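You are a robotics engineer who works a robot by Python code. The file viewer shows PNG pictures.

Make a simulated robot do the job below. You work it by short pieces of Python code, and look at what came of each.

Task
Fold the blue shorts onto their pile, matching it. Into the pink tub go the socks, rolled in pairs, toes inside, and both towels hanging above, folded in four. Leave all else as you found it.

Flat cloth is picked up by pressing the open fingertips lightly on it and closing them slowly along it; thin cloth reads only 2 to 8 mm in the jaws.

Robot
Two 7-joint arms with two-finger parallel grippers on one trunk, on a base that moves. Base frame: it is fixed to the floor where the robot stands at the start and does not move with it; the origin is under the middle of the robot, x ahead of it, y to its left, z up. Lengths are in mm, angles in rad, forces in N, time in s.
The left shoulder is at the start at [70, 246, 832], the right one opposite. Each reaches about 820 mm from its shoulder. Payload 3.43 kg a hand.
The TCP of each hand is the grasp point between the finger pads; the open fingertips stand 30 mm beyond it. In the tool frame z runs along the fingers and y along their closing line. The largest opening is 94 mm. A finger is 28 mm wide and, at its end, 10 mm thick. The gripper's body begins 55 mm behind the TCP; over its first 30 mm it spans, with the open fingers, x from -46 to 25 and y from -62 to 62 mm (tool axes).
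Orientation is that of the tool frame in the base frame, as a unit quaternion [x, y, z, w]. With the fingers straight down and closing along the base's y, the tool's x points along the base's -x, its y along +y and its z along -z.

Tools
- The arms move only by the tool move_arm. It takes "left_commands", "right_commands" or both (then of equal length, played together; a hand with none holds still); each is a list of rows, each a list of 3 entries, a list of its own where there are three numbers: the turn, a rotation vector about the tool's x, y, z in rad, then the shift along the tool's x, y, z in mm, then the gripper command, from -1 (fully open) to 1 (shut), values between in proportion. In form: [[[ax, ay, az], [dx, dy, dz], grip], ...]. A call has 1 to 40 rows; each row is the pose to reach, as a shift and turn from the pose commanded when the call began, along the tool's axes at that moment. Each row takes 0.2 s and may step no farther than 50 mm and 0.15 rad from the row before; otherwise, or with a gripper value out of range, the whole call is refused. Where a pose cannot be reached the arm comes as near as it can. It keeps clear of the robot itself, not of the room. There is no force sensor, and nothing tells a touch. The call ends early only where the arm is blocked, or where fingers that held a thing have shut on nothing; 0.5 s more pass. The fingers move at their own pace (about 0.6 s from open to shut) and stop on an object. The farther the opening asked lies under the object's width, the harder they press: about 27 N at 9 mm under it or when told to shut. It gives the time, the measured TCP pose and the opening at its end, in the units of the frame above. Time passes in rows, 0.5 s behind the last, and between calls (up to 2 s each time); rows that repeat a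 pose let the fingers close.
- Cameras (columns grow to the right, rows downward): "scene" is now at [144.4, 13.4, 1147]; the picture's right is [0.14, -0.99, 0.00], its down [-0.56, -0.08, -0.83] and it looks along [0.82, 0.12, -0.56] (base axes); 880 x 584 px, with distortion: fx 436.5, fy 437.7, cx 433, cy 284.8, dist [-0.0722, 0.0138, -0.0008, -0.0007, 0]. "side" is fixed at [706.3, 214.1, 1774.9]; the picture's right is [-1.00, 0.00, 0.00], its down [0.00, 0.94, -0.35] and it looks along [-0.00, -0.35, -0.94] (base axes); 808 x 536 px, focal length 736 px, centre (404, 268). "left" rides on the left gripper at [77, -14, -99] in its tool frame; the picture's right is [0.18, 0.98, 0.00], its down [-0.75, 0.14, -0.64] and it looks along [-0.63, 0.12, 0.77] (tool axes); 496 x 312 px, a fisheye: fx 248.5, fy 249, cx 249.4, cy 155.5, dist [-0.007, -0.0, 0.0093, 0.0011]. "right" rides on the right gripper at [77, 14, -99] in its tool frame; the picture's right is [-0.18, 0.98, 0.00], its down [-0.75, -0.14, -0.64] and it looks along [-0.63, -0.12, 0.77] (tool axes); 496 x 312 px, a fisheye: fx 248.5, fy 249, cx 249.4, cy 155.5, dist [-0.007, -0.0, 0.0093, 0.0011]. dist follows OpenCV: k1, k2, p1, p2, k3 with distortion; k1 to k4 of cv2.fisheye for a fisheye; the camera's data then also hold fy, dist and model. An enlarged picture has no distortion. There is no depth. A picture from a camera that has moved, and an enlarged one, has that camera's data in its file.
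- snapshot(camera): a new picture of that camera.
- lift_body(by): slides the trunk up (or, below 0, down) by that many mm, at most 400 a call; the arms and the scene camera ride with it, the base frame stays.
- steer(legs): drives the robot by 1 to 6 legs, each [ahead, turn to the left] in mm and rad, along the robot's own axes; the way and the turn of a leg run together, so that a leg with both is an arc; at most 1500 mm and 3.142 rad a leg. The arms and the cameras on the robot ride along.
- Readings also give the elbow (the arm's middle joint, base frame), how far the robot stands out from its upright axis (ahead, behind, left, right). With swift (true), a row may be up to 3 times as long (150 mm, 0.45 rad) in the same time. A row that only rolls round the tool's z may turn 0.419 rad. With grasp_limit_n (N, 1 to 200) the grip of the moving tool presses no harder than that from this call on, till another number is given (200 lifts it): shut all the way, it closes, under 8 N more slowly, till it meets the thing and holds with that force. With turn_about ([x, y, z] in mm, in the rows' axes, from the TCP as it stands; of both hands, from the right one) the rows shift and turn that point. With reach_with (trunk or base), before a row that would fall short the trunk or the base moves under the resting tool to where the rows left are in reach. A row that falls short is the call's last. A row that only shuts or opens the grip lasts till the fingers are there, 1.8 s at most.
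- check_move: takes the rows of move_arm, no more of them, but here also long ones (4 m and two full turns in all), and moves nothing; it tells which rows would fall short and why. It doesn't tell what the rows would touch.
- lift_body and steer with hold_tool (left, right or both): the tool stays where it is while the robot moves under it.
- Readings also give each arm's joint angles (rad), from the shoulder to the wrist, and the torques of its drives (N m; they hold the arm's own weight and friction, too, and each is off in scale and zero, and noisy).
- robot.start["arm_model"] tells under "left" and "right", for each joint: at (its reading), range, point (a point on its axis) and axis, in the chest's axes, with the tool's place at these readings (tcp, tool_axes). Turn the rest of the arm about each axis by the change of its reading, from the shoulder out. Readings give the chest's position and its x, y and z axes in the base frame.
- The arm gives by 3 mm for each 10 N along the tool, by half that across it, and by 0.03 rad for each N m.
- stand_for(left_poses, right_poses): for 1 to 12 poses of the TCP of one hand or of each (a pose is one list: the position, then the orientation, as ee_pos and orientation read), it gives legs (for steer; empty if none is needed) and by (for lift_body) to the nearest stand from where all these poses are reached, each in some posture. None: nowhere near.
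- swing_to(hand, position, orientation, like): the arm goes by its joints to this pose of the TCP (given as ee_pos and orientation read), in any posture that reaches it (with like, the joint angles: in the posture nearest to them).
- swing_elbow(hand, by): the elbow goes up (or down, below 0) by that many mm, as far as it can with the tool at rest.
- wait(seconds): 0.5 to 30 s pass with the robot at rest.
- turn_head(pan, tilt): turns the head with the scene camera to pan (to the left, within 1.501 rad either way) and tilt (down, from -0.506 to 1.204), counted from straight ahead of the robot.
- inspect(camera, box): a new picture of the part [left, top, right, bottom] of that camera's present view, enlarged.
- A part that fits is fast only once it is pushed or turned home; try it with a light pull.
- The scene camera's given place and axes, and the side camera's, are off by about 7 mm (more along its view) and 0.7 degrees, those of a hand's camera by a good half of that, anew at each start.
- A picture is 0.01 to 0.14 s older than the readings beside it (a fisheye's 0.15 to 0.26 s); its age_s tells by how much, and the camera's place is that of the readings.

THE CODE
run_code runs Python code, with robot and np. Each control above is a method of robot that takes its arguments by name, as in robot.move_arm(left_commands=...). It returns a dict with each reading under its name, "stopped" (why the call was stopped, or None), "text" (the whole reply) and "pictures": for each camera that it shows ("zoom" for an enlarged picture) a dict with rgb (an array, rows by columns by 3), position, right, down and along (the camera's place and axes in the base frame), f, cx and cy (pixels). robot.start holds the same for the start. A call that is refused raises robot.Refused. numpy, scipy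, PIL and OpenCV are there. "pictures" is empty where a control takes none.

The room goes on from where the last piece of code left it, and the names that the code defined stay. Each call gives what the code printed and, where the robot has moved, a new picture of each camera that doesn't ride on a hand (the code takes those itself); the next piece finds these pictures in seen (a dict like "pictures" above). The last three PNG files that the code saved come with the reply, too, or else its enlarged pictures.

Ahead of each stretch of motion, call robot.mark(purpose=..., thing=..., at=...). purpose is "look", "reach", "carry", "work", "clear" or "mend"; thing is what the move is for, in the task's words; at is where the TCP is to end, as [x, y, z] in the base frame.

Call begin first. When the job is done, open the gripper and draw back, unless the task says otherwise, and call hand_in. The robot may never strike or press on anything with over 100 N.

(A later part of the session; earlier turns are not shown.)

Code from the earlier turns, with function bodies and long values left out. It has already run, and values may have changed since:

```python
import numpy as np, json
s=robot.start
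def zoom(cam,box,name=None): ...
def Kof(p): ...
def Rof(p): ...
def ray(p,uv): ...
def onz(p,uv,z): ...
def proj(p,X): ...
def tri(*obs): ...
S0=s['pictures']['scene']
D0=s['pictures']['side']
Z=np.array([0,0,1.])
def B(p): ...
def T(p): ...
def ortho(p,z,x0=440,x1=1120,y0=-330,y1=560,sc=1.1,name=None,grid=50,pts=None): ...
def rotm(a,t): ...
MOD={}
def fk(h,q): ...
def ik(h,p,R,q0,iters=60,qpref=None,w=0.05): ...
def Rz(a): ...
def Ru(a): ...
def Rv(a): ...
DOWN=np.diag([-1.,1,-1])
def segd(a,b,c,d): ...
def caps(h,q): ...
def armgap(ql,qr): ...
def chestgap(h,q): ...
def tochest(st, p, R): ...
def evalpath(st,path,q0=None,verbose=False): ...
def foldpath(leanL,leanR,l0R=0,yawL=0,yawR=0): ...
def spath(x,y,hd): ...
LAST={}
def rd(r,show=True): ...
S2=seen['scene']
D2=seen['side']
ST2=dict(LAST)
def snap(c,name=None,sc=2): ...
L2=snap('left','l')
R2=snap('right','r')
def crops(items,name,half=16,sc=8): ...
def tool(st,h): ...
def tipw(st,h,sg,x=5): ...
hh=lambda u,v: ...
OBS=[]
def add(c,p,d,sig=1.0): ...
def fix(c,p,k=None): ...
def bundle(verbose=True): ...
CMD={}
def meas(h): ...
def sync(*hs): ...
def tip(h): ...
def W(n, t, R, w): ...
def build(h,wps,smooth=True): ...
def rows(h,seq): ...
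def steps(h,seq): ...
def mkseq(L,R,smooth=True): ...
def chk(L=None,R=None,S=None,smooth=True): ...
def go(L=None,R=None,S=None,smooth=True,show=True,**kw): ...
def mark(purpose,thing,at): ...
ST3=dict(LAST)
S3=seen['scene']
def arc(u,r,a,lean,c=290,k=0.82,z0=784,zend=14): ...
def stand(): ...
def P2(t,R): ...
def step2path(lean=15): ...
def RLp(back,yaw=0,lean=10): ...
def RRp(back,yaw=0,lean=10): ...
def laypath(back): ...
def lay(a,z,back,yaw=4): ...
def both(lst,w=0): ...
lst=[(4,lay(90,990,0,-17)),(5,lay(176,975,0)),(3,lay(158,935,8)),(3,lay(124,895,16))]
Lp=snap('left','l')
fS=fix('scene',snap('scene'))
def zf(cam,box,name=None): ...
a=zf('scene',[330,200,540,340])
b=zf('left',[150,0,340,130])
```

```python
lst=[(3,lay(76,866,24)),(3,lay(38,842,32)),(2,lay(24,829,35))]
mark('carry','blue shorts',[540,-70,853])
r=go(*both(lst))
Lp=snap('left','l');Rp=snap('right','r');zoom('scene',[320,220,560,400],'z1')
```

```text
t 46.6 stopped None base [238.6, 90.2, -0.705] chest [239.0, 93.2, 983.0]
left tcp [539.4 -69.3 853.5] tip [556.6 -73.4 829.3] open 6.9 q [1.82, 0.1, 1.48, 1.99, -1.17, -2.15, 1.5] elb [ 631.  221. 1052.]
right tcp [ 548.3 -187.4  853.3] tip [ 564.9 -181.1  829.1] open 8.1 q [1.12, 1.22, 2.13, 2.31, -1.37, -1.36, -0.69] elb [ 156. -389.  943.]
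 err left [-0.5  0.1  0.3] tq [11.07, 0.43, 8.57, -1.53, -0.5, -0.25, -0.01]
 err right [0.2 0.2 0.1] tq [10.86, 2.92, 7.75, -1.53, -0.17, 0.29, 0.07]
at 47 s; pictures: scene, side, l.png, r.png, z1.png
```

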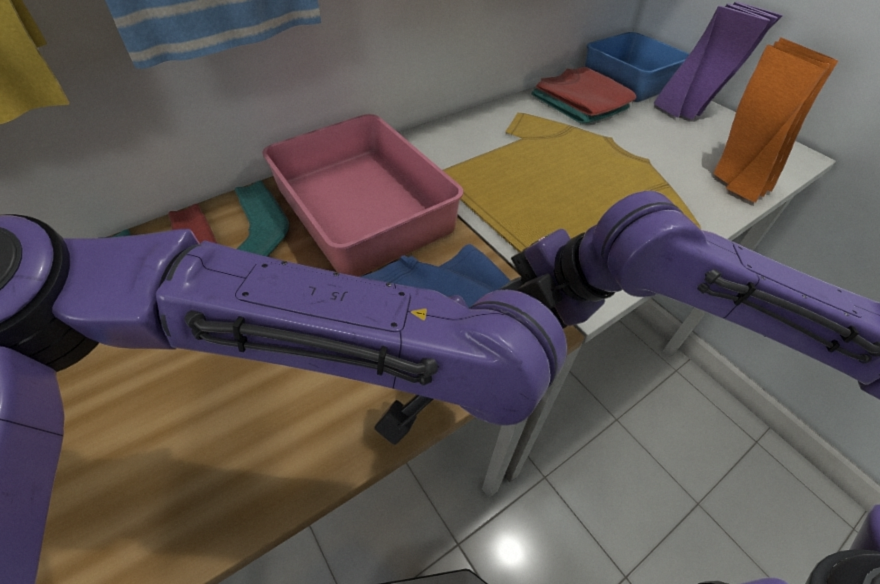

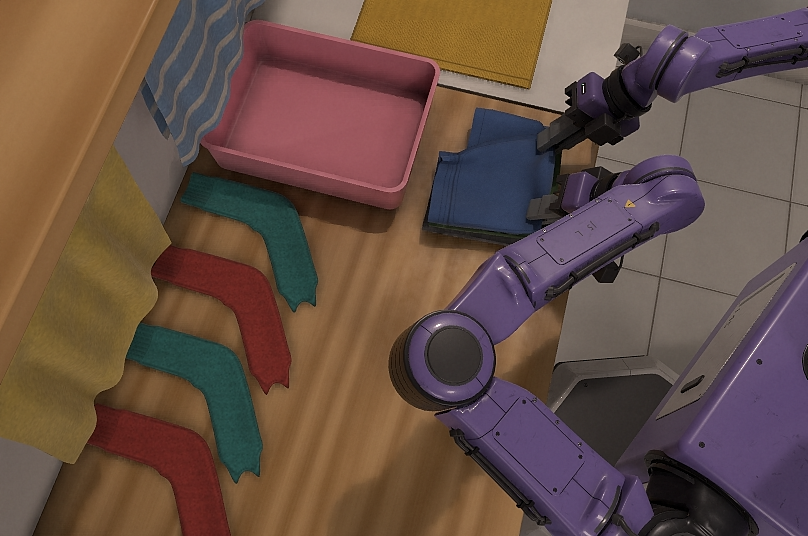

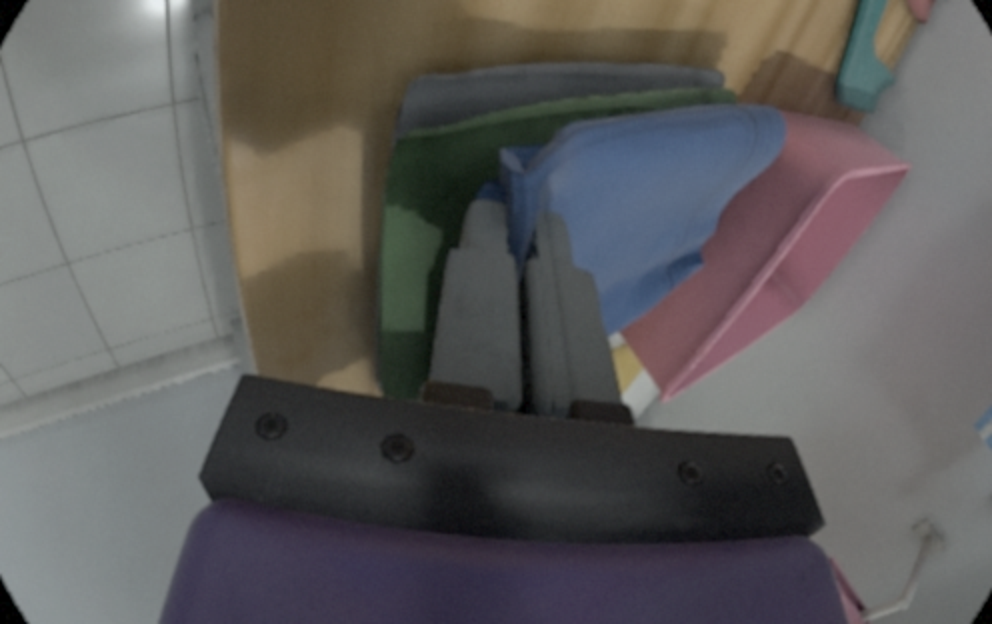

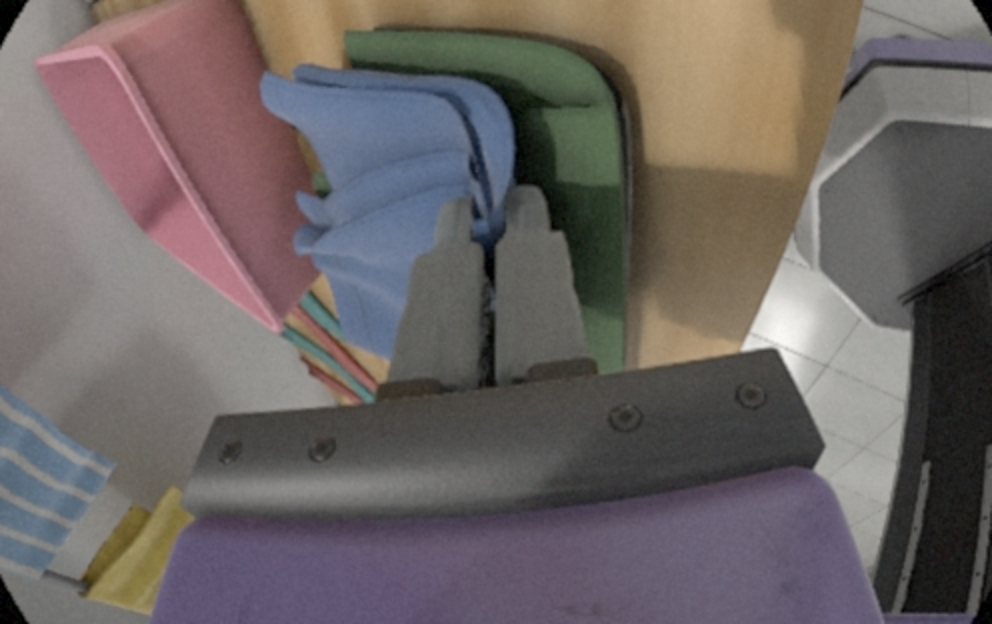

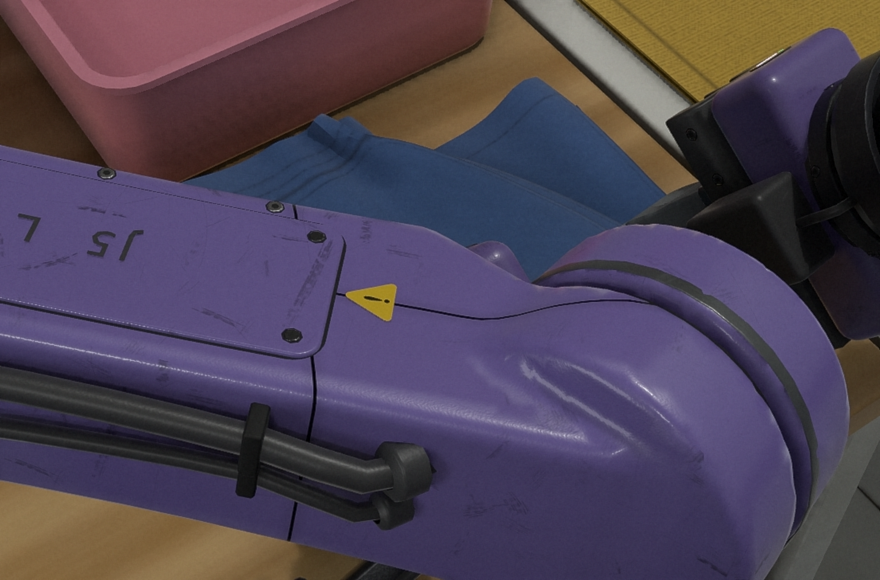

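```python
def sh(p,d): return tuple((t+d,R) for t,R in p)
d=np.array([0,3,0])
seq=[(2,sh(lay(16,826,35),d),0),(2,sh(lay(13,827,35),d),24),(3,sh(lay(-18,831,30),d),28),(3,sh(lay(-24,872,22),d),36)]
Lw=[W(n,*p[0],w) for n,p,w in seq];Rw=[W(n,*p[1],w) for n,p,w in seq]
r=chk(Lw,Rw)
if 'every row' in r['text']:
    mark('clear','blue shorts',[500,-70,900])
    r=go(Lw,Rw)
    Lp=snap('left','l');Rp=snap('right','r');zoom('side',[400,90,600,270],'z1')
```

```text
{'left': (10, (np.float64(19.5), 0.047)), 'right': (10, (np.float64(19.5), 0.047))}
every row is in reach
t 49.3 stopped None base [238.6, 90.2, -0.705] chest [238.9, 93.3, 982.2]
left tcp [497.5 -69.3 900. ] tip [508.8 -73.7 872.5] open 36.7 q [1.85, 0.11, 1.66, 1.96, -0.93, -2.12, 1.47] elb [ 629.  226. 1066.]
right tcp [ 505.8 -187.8  899.7] tip [ 516.4 -181.7  872.3] open 36.0 q [1.32, 1.2, 2.15, 2.28, -0.92, -1.77, -0.49] elb [ 167. -391.  965.]
 err left [-0.3  0.1  0.6] tq [10.19, 0.73, 8.64, -2.08, -0.41, -0.18, 0.02]
 err right [-0.4 -0.2  0.3] tq [10.53, 1.68, 7.4, -2.81, -0.17, 0.25, 0.01]
at 49 s; pictures: scene, side, l.png, r.png, z1.png
```

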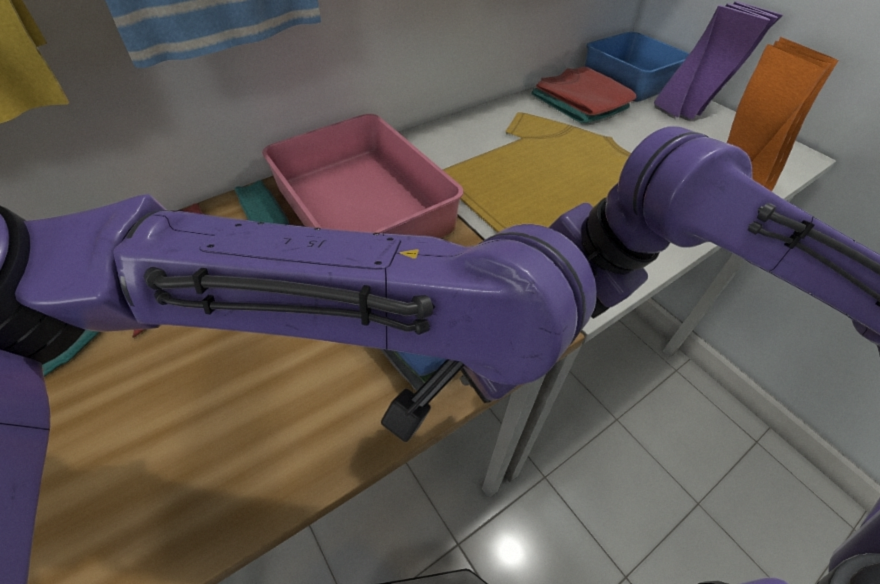

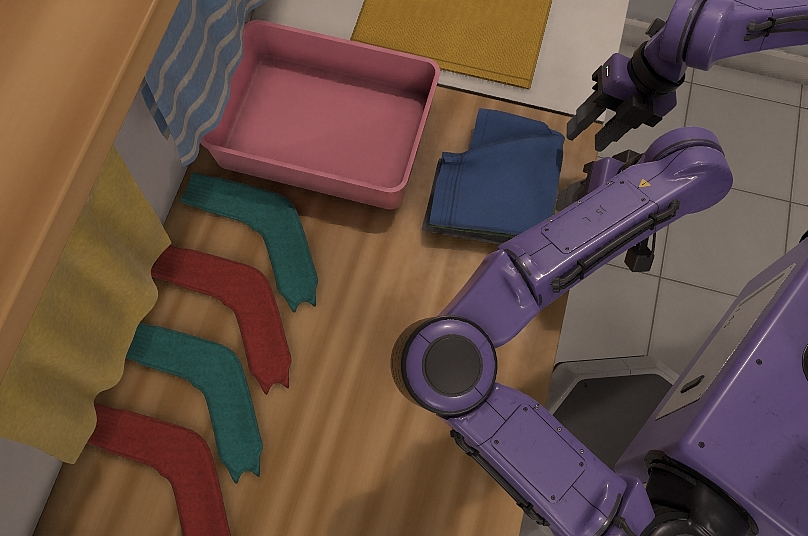

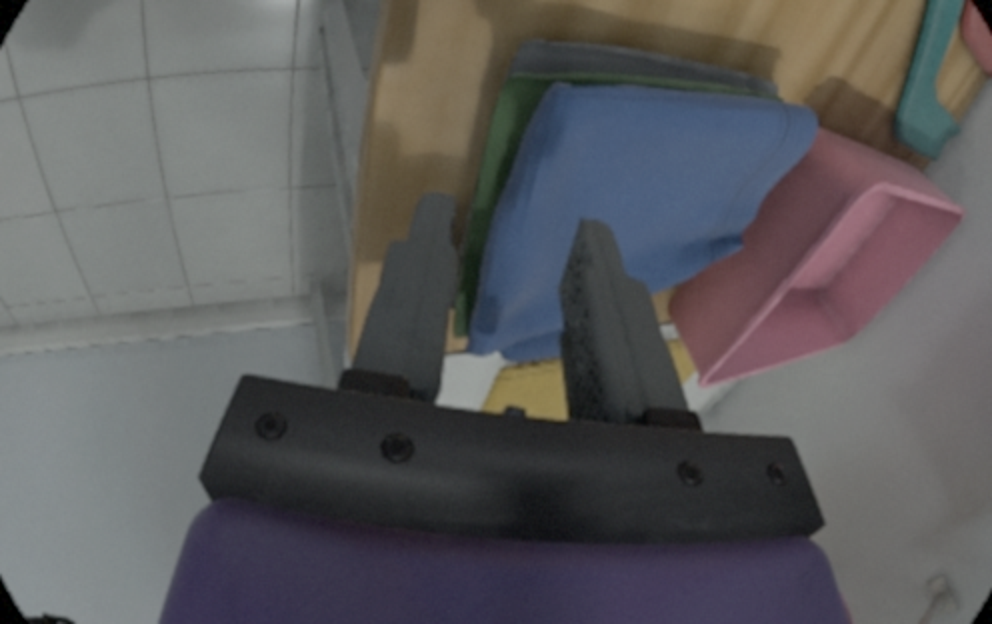

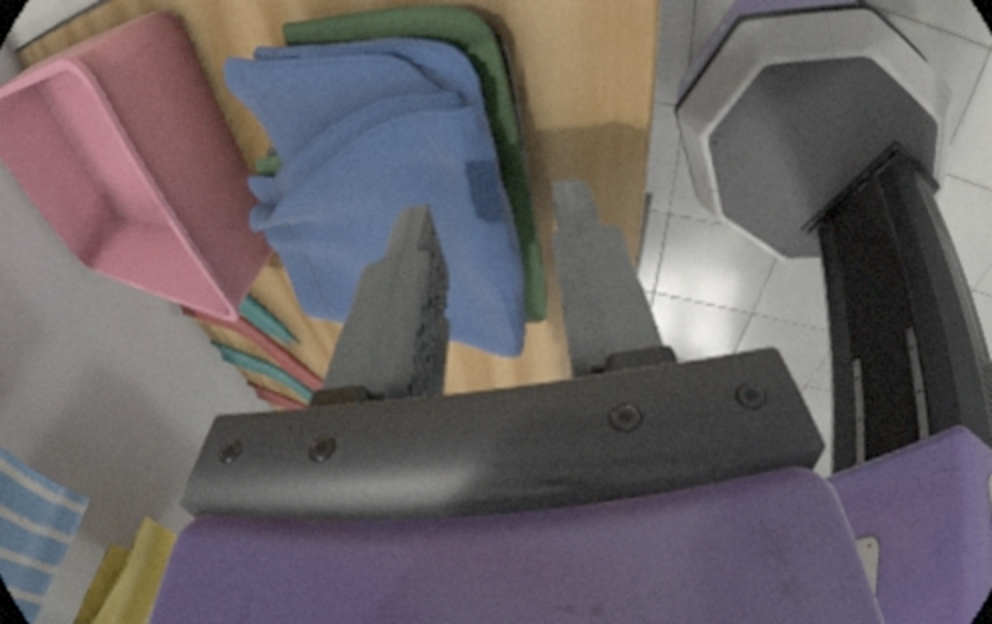

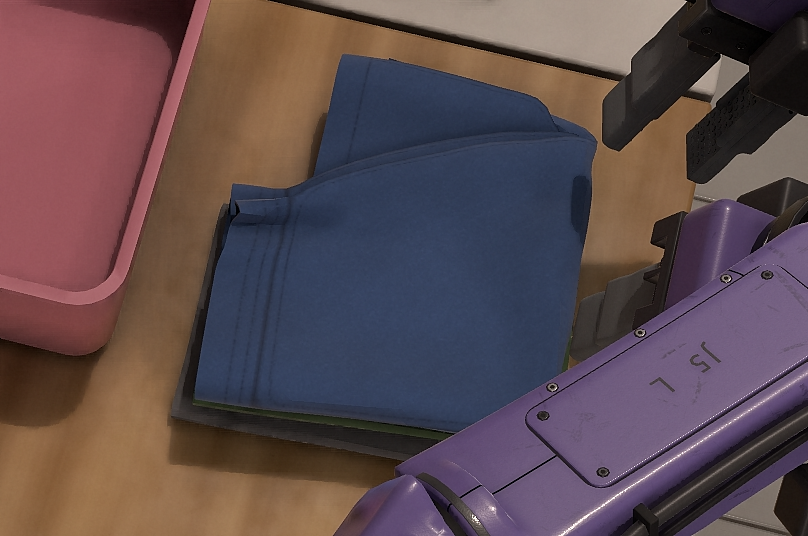

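```python
OBS[:]=[o for o in OBS if isinstance(o[3],str)]
X=12
add('scene',S2,[(tipw(ST2,'left',1,X),(137,330.5)),(tipw(ST2,'left',-1,X),(236.5,319)),(tipw(ST2,'right',1,X),(454.5,353))],2)
add('scene',S0,[(tipw(s,'left',1,X),(219,302.5)),(tipw(s,'left',-1,X),(325.5,312.5)),(tipw(s,'right',1,X),(603.5,390)),(tipw(s,'right',-1,X),(781,405.5))],3)
add('left',L2,[(tipw(ST2,'left',-1,X),hh(345,180)),(tipw(ST2,'left',1,X),hh(675,238))],2)
add('right',R2,[(tipw(ST2,'right',-1,X),hh(332,224)),(tipw(ST2,'right',1,X),hh(665,169))],2)
add('scene',S3,[(tipw(ST3,'left',-1,X),(256,391)),(tipw(ST3,'right',1,X),(340,252)),(tipw(ST3,'right',-1,X),(375,256))],1.5)
PTS=bundle()
def inchest(p,st):
    A=np.array(st['chest axes']);c=np.array(st['chest position']);q=dict(p)
    q['position']=A@(np.array(p['position'])-c)
    for k in('right','down','along'):q[k]=A@np.array(p[k])
    return q
Dn=snap('side')
print('chest bottom corner',tri((inchest(fix('side',D0),s),(769,283)),(inchest(fix('side',D2),ST2),(645,322))))
print('chest top corner',tri((inchest(fix('side',D2),ST2),(713,258)),(inchest(fix('left',L2),ST2),(0,0))) if 0 else '')
ortho(fix('side',D0),786,x0=800,x1=1100,y0=-50,y1=300,sc=3,name='o1')
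ortho(fix('scene',S3),786,x0=800,x1=1100,y0=170,y1=520,sc=3,name='o2')
ortho(fix('scene',S2),786,x0=800,x1=1100,y0=170,y1=520,sc=3,name='o2')
```

```text
scene [-2.9  0.8  1.2  9.2  2.2 -1.3]
side [-0.6  2.5 -2.   3.8 -0.2 -3.8]
left [-2.4  0.3 -2.2 -3.2  2.5  4.5]
right [-0.3  1.7 -2.1 -2.  -0.3 -0.3]
bL [ 953.2   84.  1063.5]
cr [618.9 286.5 781.2]
fl [1077.9  511.8  778.4]
gw [ 708.2 -145.3  804.9]
hL [504.5 489.9 786.6]
hLi [502.8 313.8 785.2]
hR [500.7  86.  787. ]
hRi [502.1 260.4 783.3]
nr [ 481.5 -272.8  778.2]
tA [828.5 484.4 785. ]
tB [827.4 365.2 784.6]
tc [487.4 516.5 778.2]
wL [798.7 403.8 793. ]
wR [795.8 161.4 790.2]
ws [749.1 285.2 784.6]
yL [ 943.7  405.3 1061.2]
yR [ 941.5  167.4 1051.7]
big scene hLi [2.4 0.1]
big scene ws [ 2.7 -0.2]
big right hLi [-2.5 -0.1]
big left tc [0.3 2. ]
chest bottom corner (array([ 130.9, -157.1, -153. ]), [0.8, 0.8])
chest top corner
at 49 s; pictures: o1.png, o2.png
```

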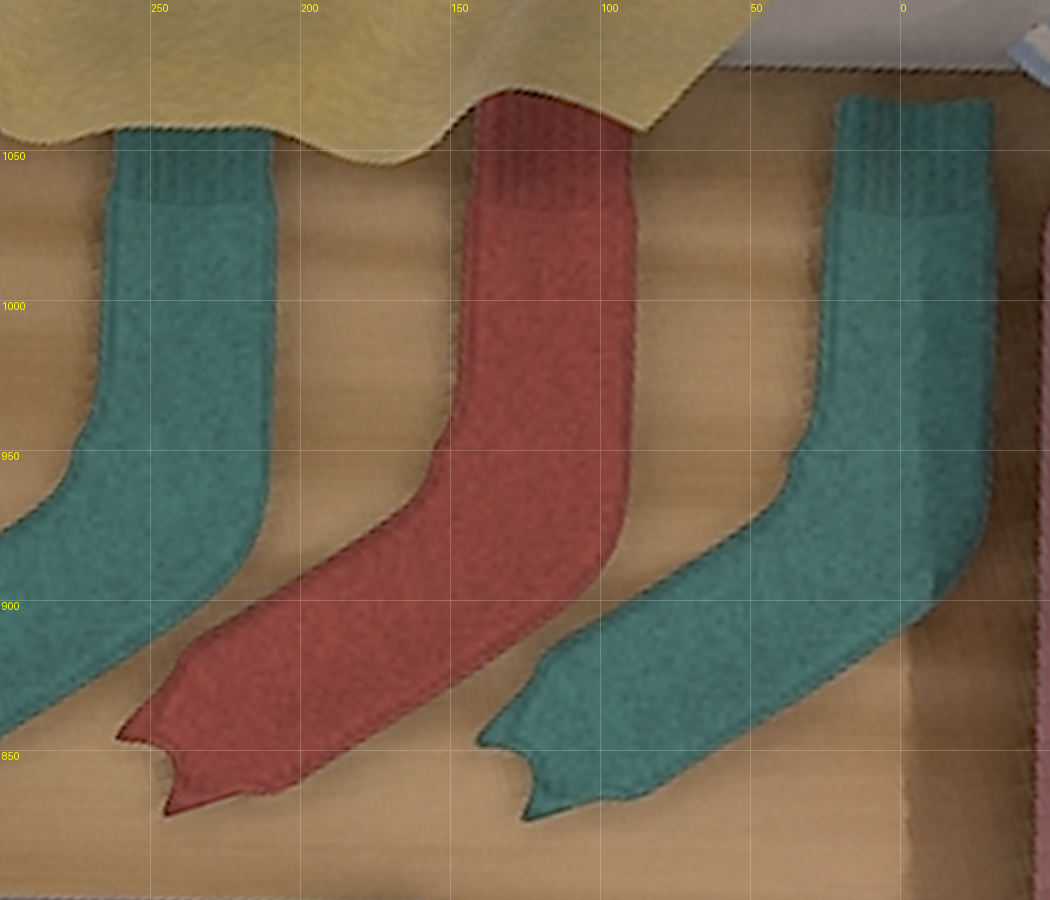

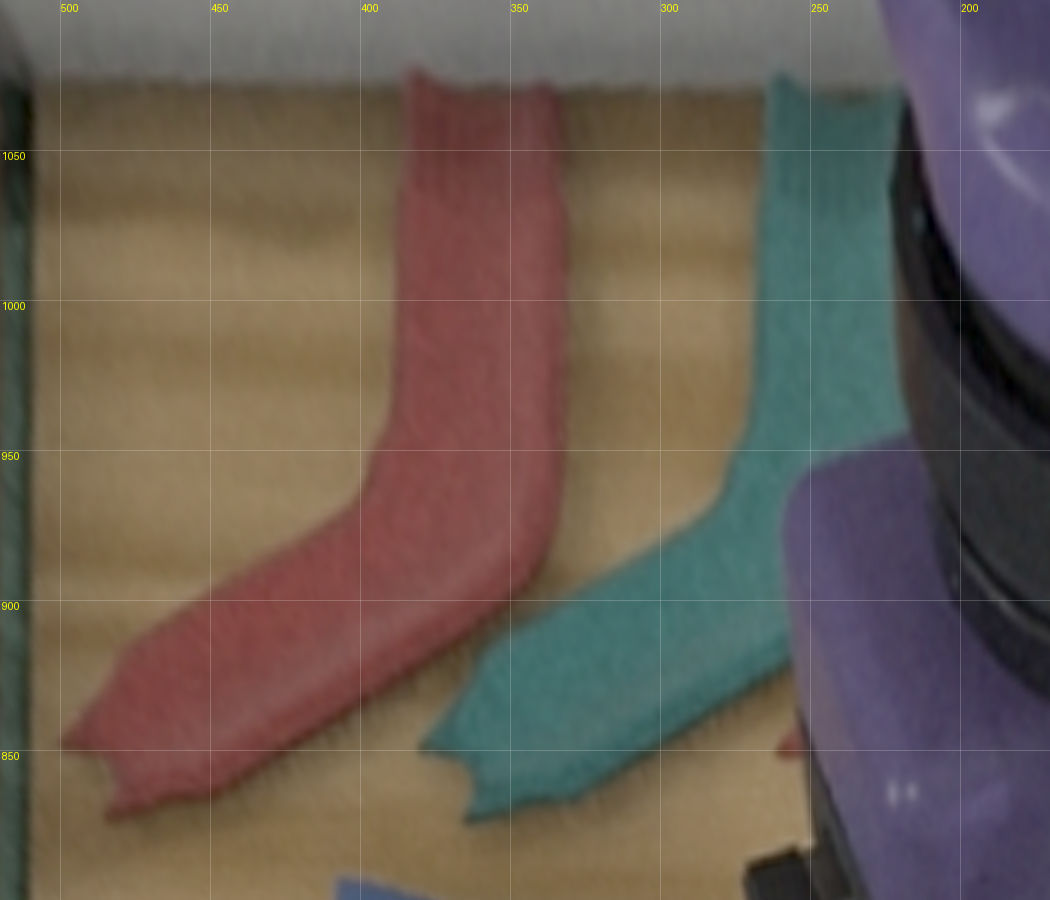

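```python
fS0=fix('scene',S0);fD0=fix('side',D0)
print('left leg foot',T(onz(fS0,[(327,533),(337,542),(346,537)],0)),'green leg',T(onz(fS0,[(314,529)],0)))
fS=fix('scene',seen['scene']);print('right leg',T(onz(fS,[(485,492),(493,497),(500,491),(512,481)],0)))
for z in (150,220,300): print('base',z,onz(fD0,[(598,392),(665,322),(607,480),(612,378),(720,322)],z)[:,:2].round().tolist())
def sols(h,p,R,n=150,seed=0):
    rng=np.random.default_rng(seed);rg=MOD[h]['rg'];out=[]
    for i in range(n):
        q,e=ik(h,p,R,rng.uniform(rg[:,0],rg[:,1]),iters=80,w=0)
        if e<1: out.append(q)
    return np.array(out)
def Rhor(yaw,pitch=0,roll=0):  # tool z along yaw, pitched up; roll 0 = camera up
    R0=np.array([[0,0,1.],[0,-1,0],[1,0,0]])
    return Rz(yaw)@Rv(-pitch)@R0@Rz(roll)
print(Rhor(0),np.linalg.det(Rhor(0)))
np.set_printoptions(precision=2)
for roll in (0,180):
    R=Rhor(-60,0,roll);Q=sols('left',np.array([500,-20,50.])-30*R[:,2],R,60)
    E=np.array([fk('left',q)[2][3] for q in Q]);o=np.argsort(E[:,2])
    print(roll);print(np.c_[Q,E.round()][o][::max(1,len(o)//16)])
```

```text
left leg foot [[517.9 513.9   0. ]
 [509.  477.9   0. ]
 [529.  463.7   0. ]] green leg [[512.9 550.6   0. ]]
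right leg [[ 523.8 -222.1    0. ]
 [ 500.8 -232.     0. ]
 [ 502.  -258.     0. ]
 [ 503.6 -302.9    0. ]]
base 150 [[277.0, -85.0], [107.0, -244.0], [276.0, 103.0], [242.0, -116.0], [-18.0, -243.0]]
base 220 [[295.0, -72.0], [133.0, -224.0], [295.0, 108.0], [262.0, -101.0], [13.0, -223.0]]
base 300 [[316.0, -57.0], [163.0, -202.0], [316.0, 114.0], [285.0, -85.0], [48.0, -201.0]]
[[ 0.  0.  1.]
 [ 0. -1.  0.]
 [ 1.  0.  0.]] 1.0
0
[[   0.97    0.8     2.36    2.22    0.91    0.61    0.15  261.    438.   -106.  ]
 [   0.98    0.81    2.34    2.22    0.91    0.6     0.17  261.    441.   -102.  ]
 [   1.16    0.9     2.16    2.22    0.9     0.46    0.36  259.    458.    -65.  ]
 [   1.25    0.94    2.06    2.22    0.87    0.4     0.46  258.    464.    -47.  ]
 [   1.33    0.96    1.98    2.22   -2.13   -0.36   -2.41  256.    467.    -34.  ]
 [   1.4     0.97    1.91    2.22    0.79    0.33    0.64  255.    470.    -22.  ]
 [   1.42    0.98    1.89    2.22    0.78    0.32    0.66  255.    470.    -19.  ]
 [   1.51    0.99    1.8     2.22   -2.3    -0.28   -2.21  253.    472.     -5.  ]
 [   1.52    0.99    1.78    2.22    0.68    0.28    0.82  253.    473.     -3.  ]
 [   1.52    0.99    1.78    2.22   -2.32   -0.28   -2.18  253.    473.     -2.  ]
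 [   1.62    1.      1.68    2.22   -2.46   -0.24   -2.02  251.    474.     13.  ]
 [   1.72    1.      1.58    2.22    0.39    0.21    1.21  249.    474.     27.  ]
 [   2.05    0.97    1.24    2.22    2.83   -0.2    -0.9   240.    470.     77.  ]
 [   2.06    0.97    1.23    2.22    2.81   -0.21   -0.88  239.    470.     78.  ]
 [   2.06    0.97    1.22    2.22    2.79   -0.21   -0.85  239.    469.     80.  ]
 [   2.07    0.97    1.22    2.22   -0.47    0.21    2.2   239.    469.     80.  ]
 [   2.12    0.96    1.17    2.22    2.68   -0.22   -0.71  237.    467.     88.  ]
 [  -1.02    2.18   -1.98    2.22    2.68   -0.22   -0.71  237.    467.     88.  ]
 [   2.17    0.94    1.11    2.22    2.57   -0.24   -0.56  235.    465.     98.  ]
 [   2.35    0.88    0.93    2.22   -0.96    0.33    2.76  228.    454.    130.  ]
 [   2.35    0.87    0.92    2.22   -0.97    0.34    2.77  227.    453.    131.  ]
 [   2.38    0.86    0.89    2.22   -1.      0.35    2.8   226.    450.    137.  ]
 [   2.46    0.81    0.81    2.22   -1.08    0.41    2.9   221.    442.    154.  ]
 [  -0.63    2.36   -2.39    2.22   -1.12    0.46    2.95  218.    435.    165.  ]
 [  -0.6     2.39   -2.43    2.22    2.24   -0.49    0.1   215.    429.    174.  ]
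 [  -0.55    2.44   -2.48    2.22    2.23   -0.54    0.17  211.    420.    186.  ]
 [   2.89    0.2     0.32    2.22    2.4    -1.06    0.72  168.    295.    270.  ]
 [   2.91    0.13    0.29    2.22   -1.32    1.13   -2.97  163.    276.    274.  ]
 [   2.91    0.13    0.29    2.22   -1.32    1.13   -2.97  163.    276.    274.  ]
 [   2.94    0.05    0.26    2.22    2.49   -1.21    0.86  157.    252.    278.  ]]
180
[[   0.98    0.8     2.35    2.22   -1.92   -0.6     0.47  261.    440.   -103.  ]
 [   0.98    0.81    2.34    2.22    0.91    0.59   -2.97  261.    441.   -102.  ]
 [   1.47    0.98    1.84    2.22    0.74    0.3    -2.41  254.    471.    -11.  ]
 [   1.68    1.      1.62    2.22   -2.56   -0.22    1.23  250.    474.     21.  ]
 [   1.78    1.      1.51    2.22   -2.78   -0.2     1.47  247.    474.     37.  ]
 [   1.83    1.      1.46    2.22    0.14    0.19   -1.63  246.    474.     44.  ]
 [   2.05    0.97    1.24    2.22    2.83   -0.2     2.24  240.    470.     77.  ]
 [   2.08    0.97    1.21    2.22    2.76   -0.21    2.33  239.    469.     82.  ]
 [   2.18    0.94    1.1     2.22    2.57   -0.24    2.58  235.    465.     98.  ]
 [  -0.88    2.23   -2.12    2.22    2.45   -0.28    2.76  232.    460.    113.  ]
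 [   2.37    0.87    0.9     2.22    2.33   -0.35    2.96  227.    452.    134.  ]
 [  -0.77    2.28   -2.24    2.22    2.33   -0.35    2.97  226.    451.    135.  ]
 [  -0.66    2.34   -2.35    2.22   -1.1     0.43   -0.22  220.    439.    158.  ]
 [  -0.54    2.44   -2.49    2.22    2.23   -0.55   -2.96  210.    418.    188.  ]
 [  -0.5     2.48   -2.52    2.22   -1.21    0.59   -0.06  207.    410.    198.  ]
 [   2.94    0.05    0.26    2.22   -1.32    1.2     0.19  157.    253.    278.  ]]
at 49 s; pictures: none, as the robot has not moved
```

```python
sync()
def rob(t,R,st=None):
    st=st or stand();Q=Rz(st[2]);return Q@np.array([t[0],t[1],0.])+[st[0],st[1],t[2]],Q@R
def chkq(L=None,R=None):
    S=mkseq(L,R,False)
    r=robot.check_move(**{h+'_commands':rows(h,S[h]) for h in S});return r['text']
print(rob([0,0,0],np.eye(3))[1].T@CMD['left'][1])
for (x,y,z,y0,y1,p0) in [(480,-20,1040,-55,-55,0),(480,-20,1040,-55,-25,0),(480,-20,1080,-55,-25,0),(480,-20,1040,-40,-25,0),(480,-20,1040,-40,-40,0),(520,40,1060,-45,-20,0),(450,0,1060,-60,-30,0)]:
    Lw=[W(1,*rob([430,20,980],Rhor(y0,-55,160)),30),W(1,*rob([x-10,y+20,z-20],Rhor(y0,-25,260)),30),W(1,*rob([x,y,z],Rhor(y0,p0,360)),30)]
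    for k in range(1,17):
        Lw.append(W(1,*rob([x,y,z],Rhor(y0+(y1-y0)*min(1,k/12),p0,-30*k)),30))
    try: print((x,y,z,y0,y1),chkq(Lw)[:260])
    except Exception as e: print(e)
```

```text
[[-0.43  0.81  0.4 ]
 [ 0.89  0.46  0.03]
 [-0.16  0.37 -0.92]]
(480, -20, 1040, -55, -55) left hand would fall short: row 14 (row 14: joint 3, 7 at its end (1 is at the shoulder); short by 1.0 mm and 0.192 rad; another posture of the arm reaches the last pose; with reach_with the robot looks for a place from which the rows are in reach)
(480, -20, 1040, -55, -25) every row is in reach
(480, -20, 1080, -55, -25) every row is in reach
(480, -20, 1040, -40, -25) every row is in reach
(480, -20, 1040, -40, -40) every row is in reach
(520, 40, 1060, -45, -20) left hand would fall short: row 13, 14 (row 13: joint 3, 7 at its end (1 is at the shoulder); short by 2.0 mm and 0.14 rad; another posture of the arm reaches the last pose; with reach_with the robot looks for a place from which the rows are in reach)
(450, 0, 1060, -60, -30) left hand would fall short: row 10, 11, 12, 13, 14, 15, 16, 17, 18, 19 (row 10: joint 4 at its end (1 is at the shoulder); short by 2.0 mm and 0.07 rad; the last pose is in reach with the trunk moved by -50.0 mm; with reach_with the robot looks for a place fro
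at 49 s; pictures: scene, side
```

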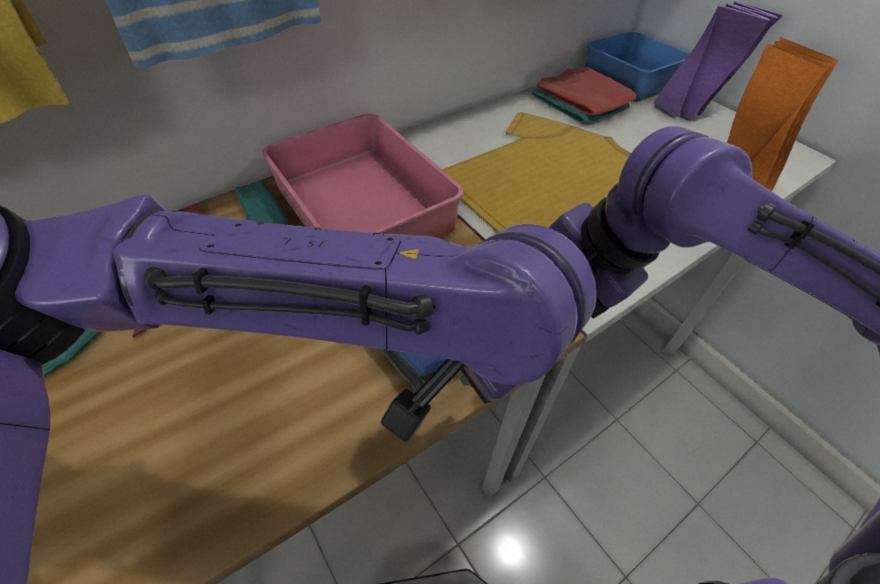

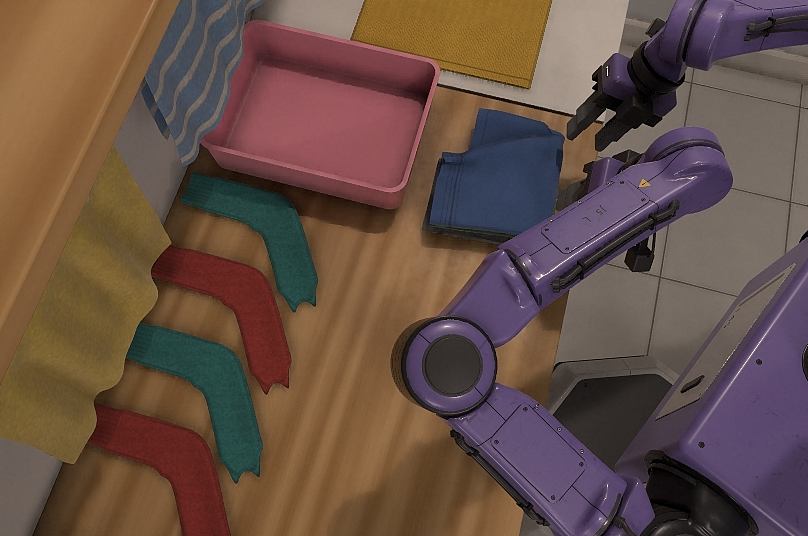

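```python
mark('reach','teal socks',[768,190,900])
r=rd(robot.steer(legs=[[108,float(np.radians(52.5))]]));sync();print(stand())
F=np.array([-0.52,0.854,0]);N=np.array([0.854,0.52,0])
def Rs(lam=0,dyaw=0):
    R=Rz(211.3)@DOWN;Q=rotm(F,-np.radians(lam))@R
    return Rz(dyaw)@Q
print(Rs(15))
TOE={k:np.array([839.5,133.5+120*i,0]) for i,k in enumerate('DCBA')}
def toe(k,s_,z): return TOE[k]-F*s_+Z*z
ortho(fix('scene',snap('scene')),786,x0=750,x1=1100,y0=-50,y1=520,sc=2,name='o1',pts=[toe(k,s_,0) for k in 'DCBA' for s_ in (0,44)])
```

```text
t 52.2 stopped None base [338.9, 68.6, 0.212] chest [340.3, 67.0, 982.2]
left tcp [664.  248.6 899.8] tip [674.4 254.9 872.4] open 36.7 q [1.86, 0.11, 1.65, 1.96, -0.93, -2.12, 1.47] elb [ 510.  533. 1066.]
right tcp [762.7 182.5 900.3] tip [764.4 194.6 872.9] open 36.0 q [1.32, 1.2, 2.14, 2.28, -0.92, -1.77, -0.49] elb [ 718. -209.  966.]
(np.float64(311.6298826516838), np.float64(152.24948682507218), np.float64(26.86390390985534), np.float64(982.2))
[[ 0.83  0.52  0.22]
 [ 0.5  -0.85  0.13]
 [ 0.26 -0.   -0.97]]
at 52 s; pictures: scene, side, o1.png
```

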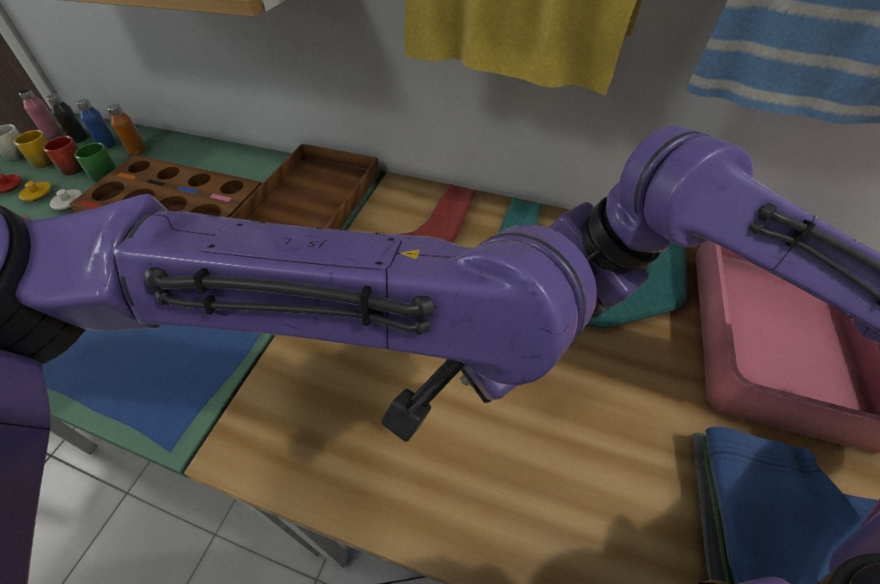

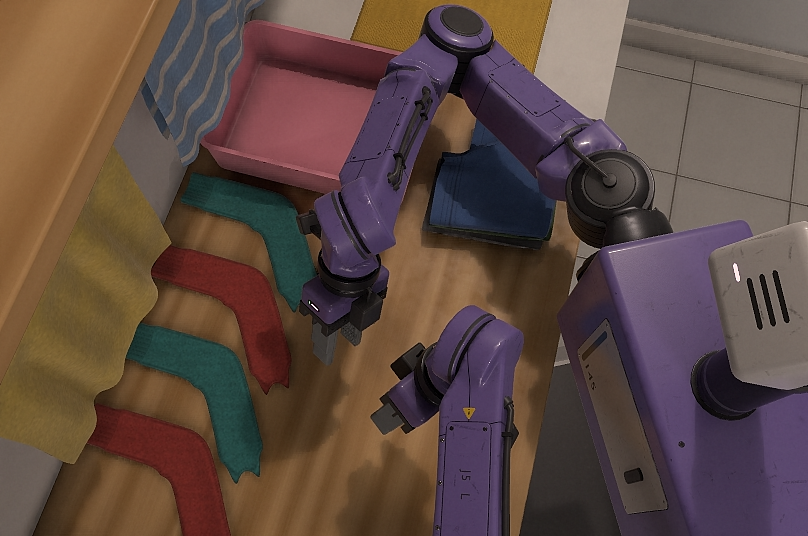

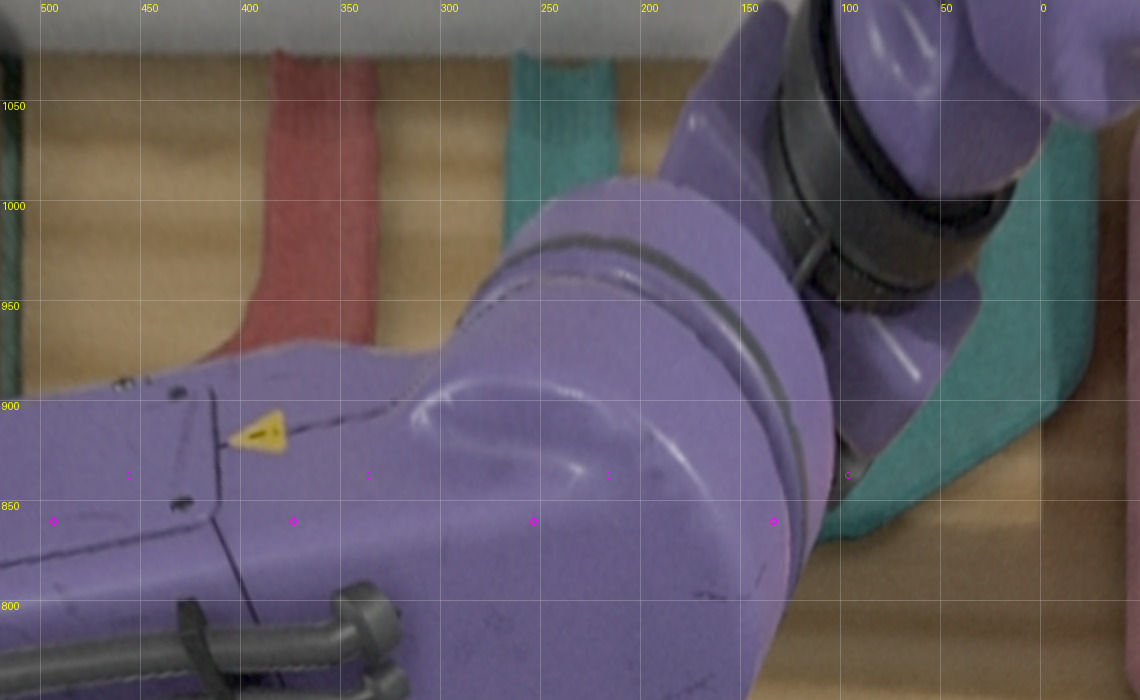

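```python
Lw=[W(7,*rob([420,90,940],Rhor(-45,-55,190)),40),W(7,*rob([490,190,1000],Rhor(-25,-35,230)),50)]
Rw=[W(7,[830,130,865],Rs(10,-30),40),W(4,toe('D',44,812),Rs(10),40),W(3,toe('D',44,783),Rs(10),40)]
r=chk(Lw,Rw)
if 'every row' in r['text'] and max(steps(h,S)[1] for h,S in mkseq(Lw,Rw).items())<0.15:
    mark('reach','teal socks',toe('D',44,813))
    r=go(Lw,Rw)
    snap('right','r');zoom('side',[200,200,400,350],'z1')
```

```text
{'left': (14, (np.float64(31.3), 0.088)), 'right': (14, (np.float64(21.6), 0.131))}
every row is in reach
t 55.8 stopped None base [338.8, 68.5, 0.212] chest [340.0, 67.5, 982.5]
left tcp [ 637.8  543.  1016.7] tip [662.4 543.7 999.5] open 48.6 q [1.48, 1.35, 2.19, 2.36, -1.36, -1.37, 0.17] elb [216. 691. 992.]
right tcp [857.9  93.5 814.1] tip [862.4  96.3 784.6] open 39.0 q [1.08, 1.27, 2.15, 2.11, -1.11, -1.96, -1.8] elb [ 699. -229.  946.]
 err left [-0.5  0.6 -0.5] tq [6.5, 0.33, 7.5, -2.27, -0.5, 0.53, 0.01]
 err right [-0.   0.3  1.6] tq [10.11, 4.21, 7.02, -1.33, -0.18, 0.03, 0.05]
at 56 s; pictures: scene, side, r.png, z1.png
```

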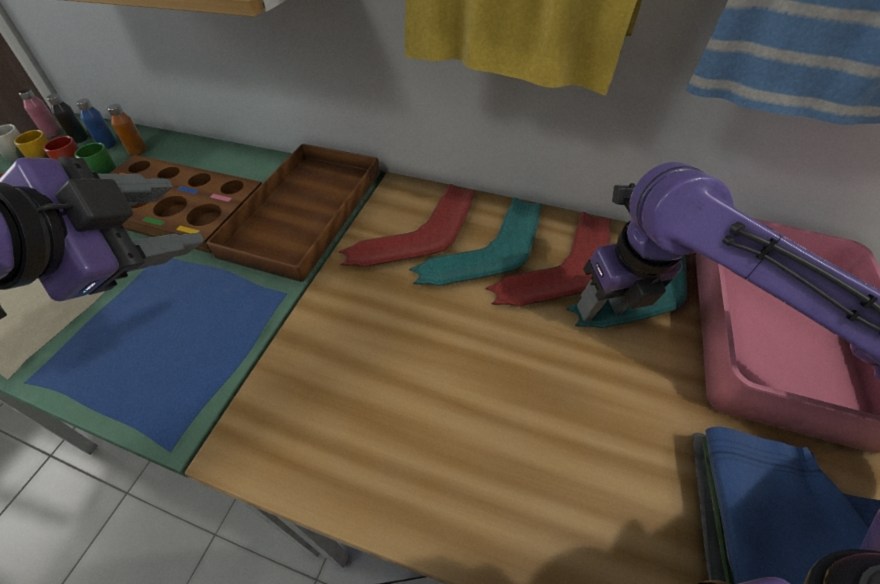

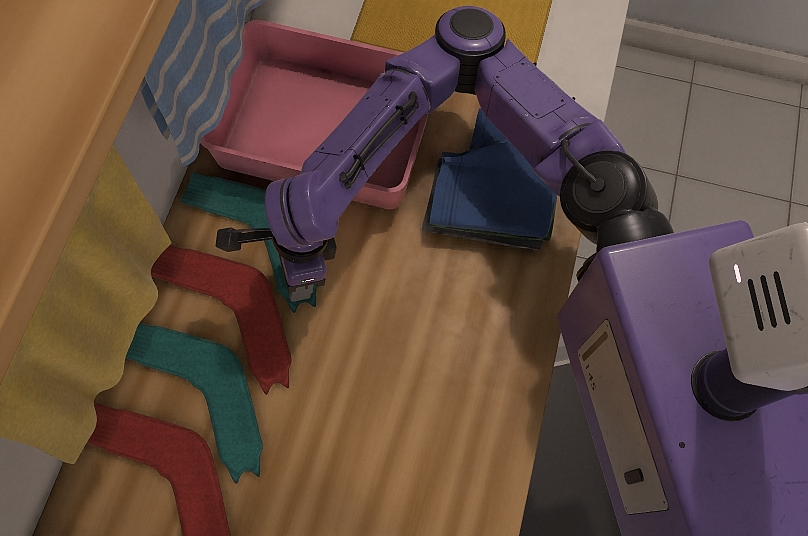

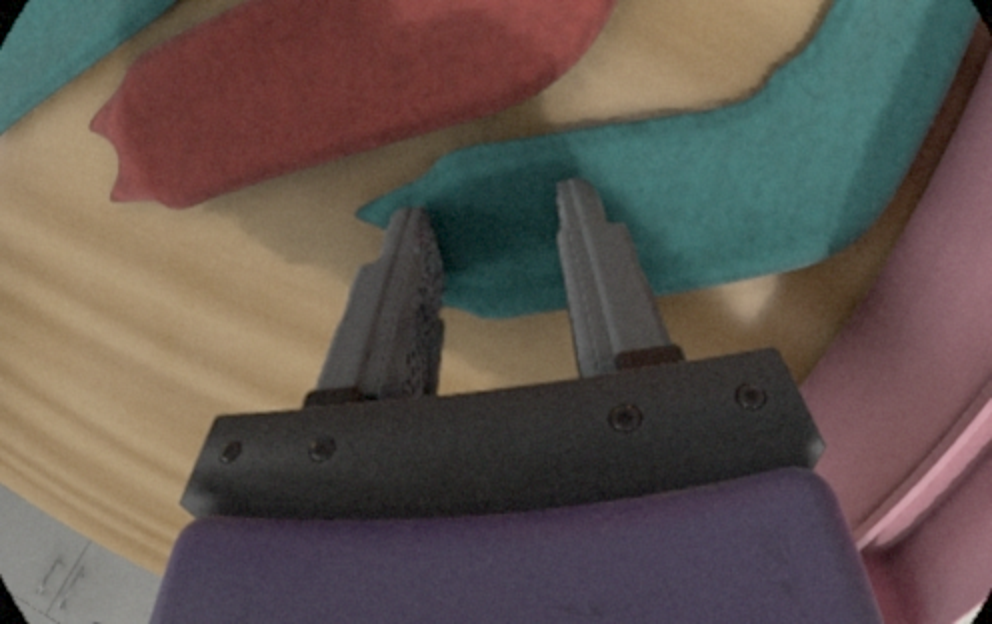

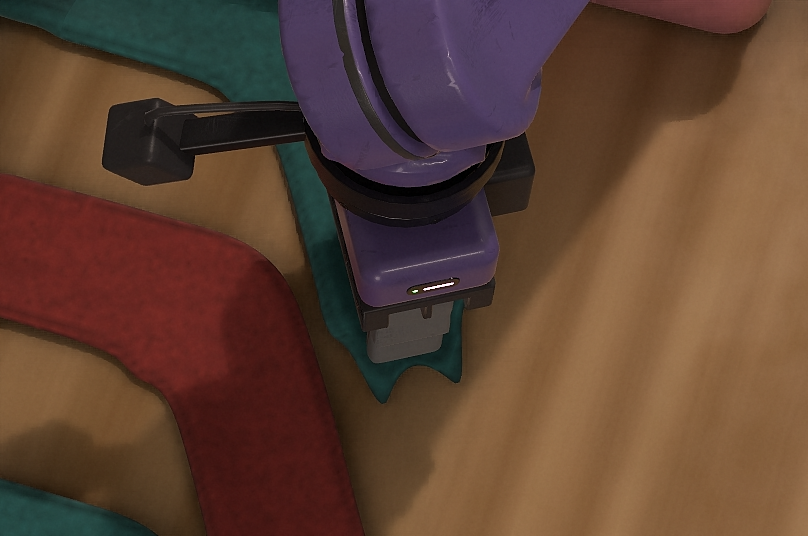

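```python
mark('work','teal socks',toe('D',44,814))
r=go(None,[W(6,toe('D',44,783),Rs(10),4),W(2,toe('D',44,785),Rs(10),0)],smooth=False)
if LAST['right_opening']>2:
    mark('carry','teal socks',[835,85,1075])
    r=go(None,[W(3,[848,85,850],Rs(10),0),W(6,[835,85,1045],Rs(10),0)])
snap('right','r');zoom('scene',[480,100,800,400],'z1');snap('left','l')
```

```text
t 58.0 stopped None base [338.8, 68.5, 0.212] chest [340.1, 67.5, 982.4]
left tcp [ 637.9  542.8 1016.5] tip [662.5 543.6 999.3] open 48.6 q [1.48, 1.35, 2.19, 2.37, -1.36, -1.37, 0.17] elb [216. 691. 992.]
right tcp [858.   93.5 814.4] tip [862.5  96.2 784.9] open 3.2 q [1.09, 1.27, 2.15, 2.1, -1.1, -1.96, -1.8] elb [ 700. -229.  946.]
 err right [ 0.1  0.3 -0.1] tq [10.64, 3.72, 7.54, -1.06, -0.07, -0.04, 0.11]
t 60.4 stopped None base [338.8, 68.5, 0.212] chest [340.6, 67.1, 981.8]
left tcp [ 638.4  542.6 1016.5] tip [663.  543.5 999.3] open 48.6 q [1.48, 1.35, 2.19, 2.36, -1.36, -1.38, 0.17] elb [216. 691. 991.]
right tcp [ 830.8   82.2 1074.3] tip [ 835.2   84.9 1044.8] open 3.2 q [2.19, 1.1, 1.67, 1.8, -0.13, -2.64, -1.33] elb [ 708. -198. 1076.]
 err right [ 0.3 -0.1 -0.2] tq [11.17, -4.15, 6.7, -4.65, -0.14, -0.1, 0.13]
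at 61 s; pictures: scene, side, r.png, z1.png, l.png
```

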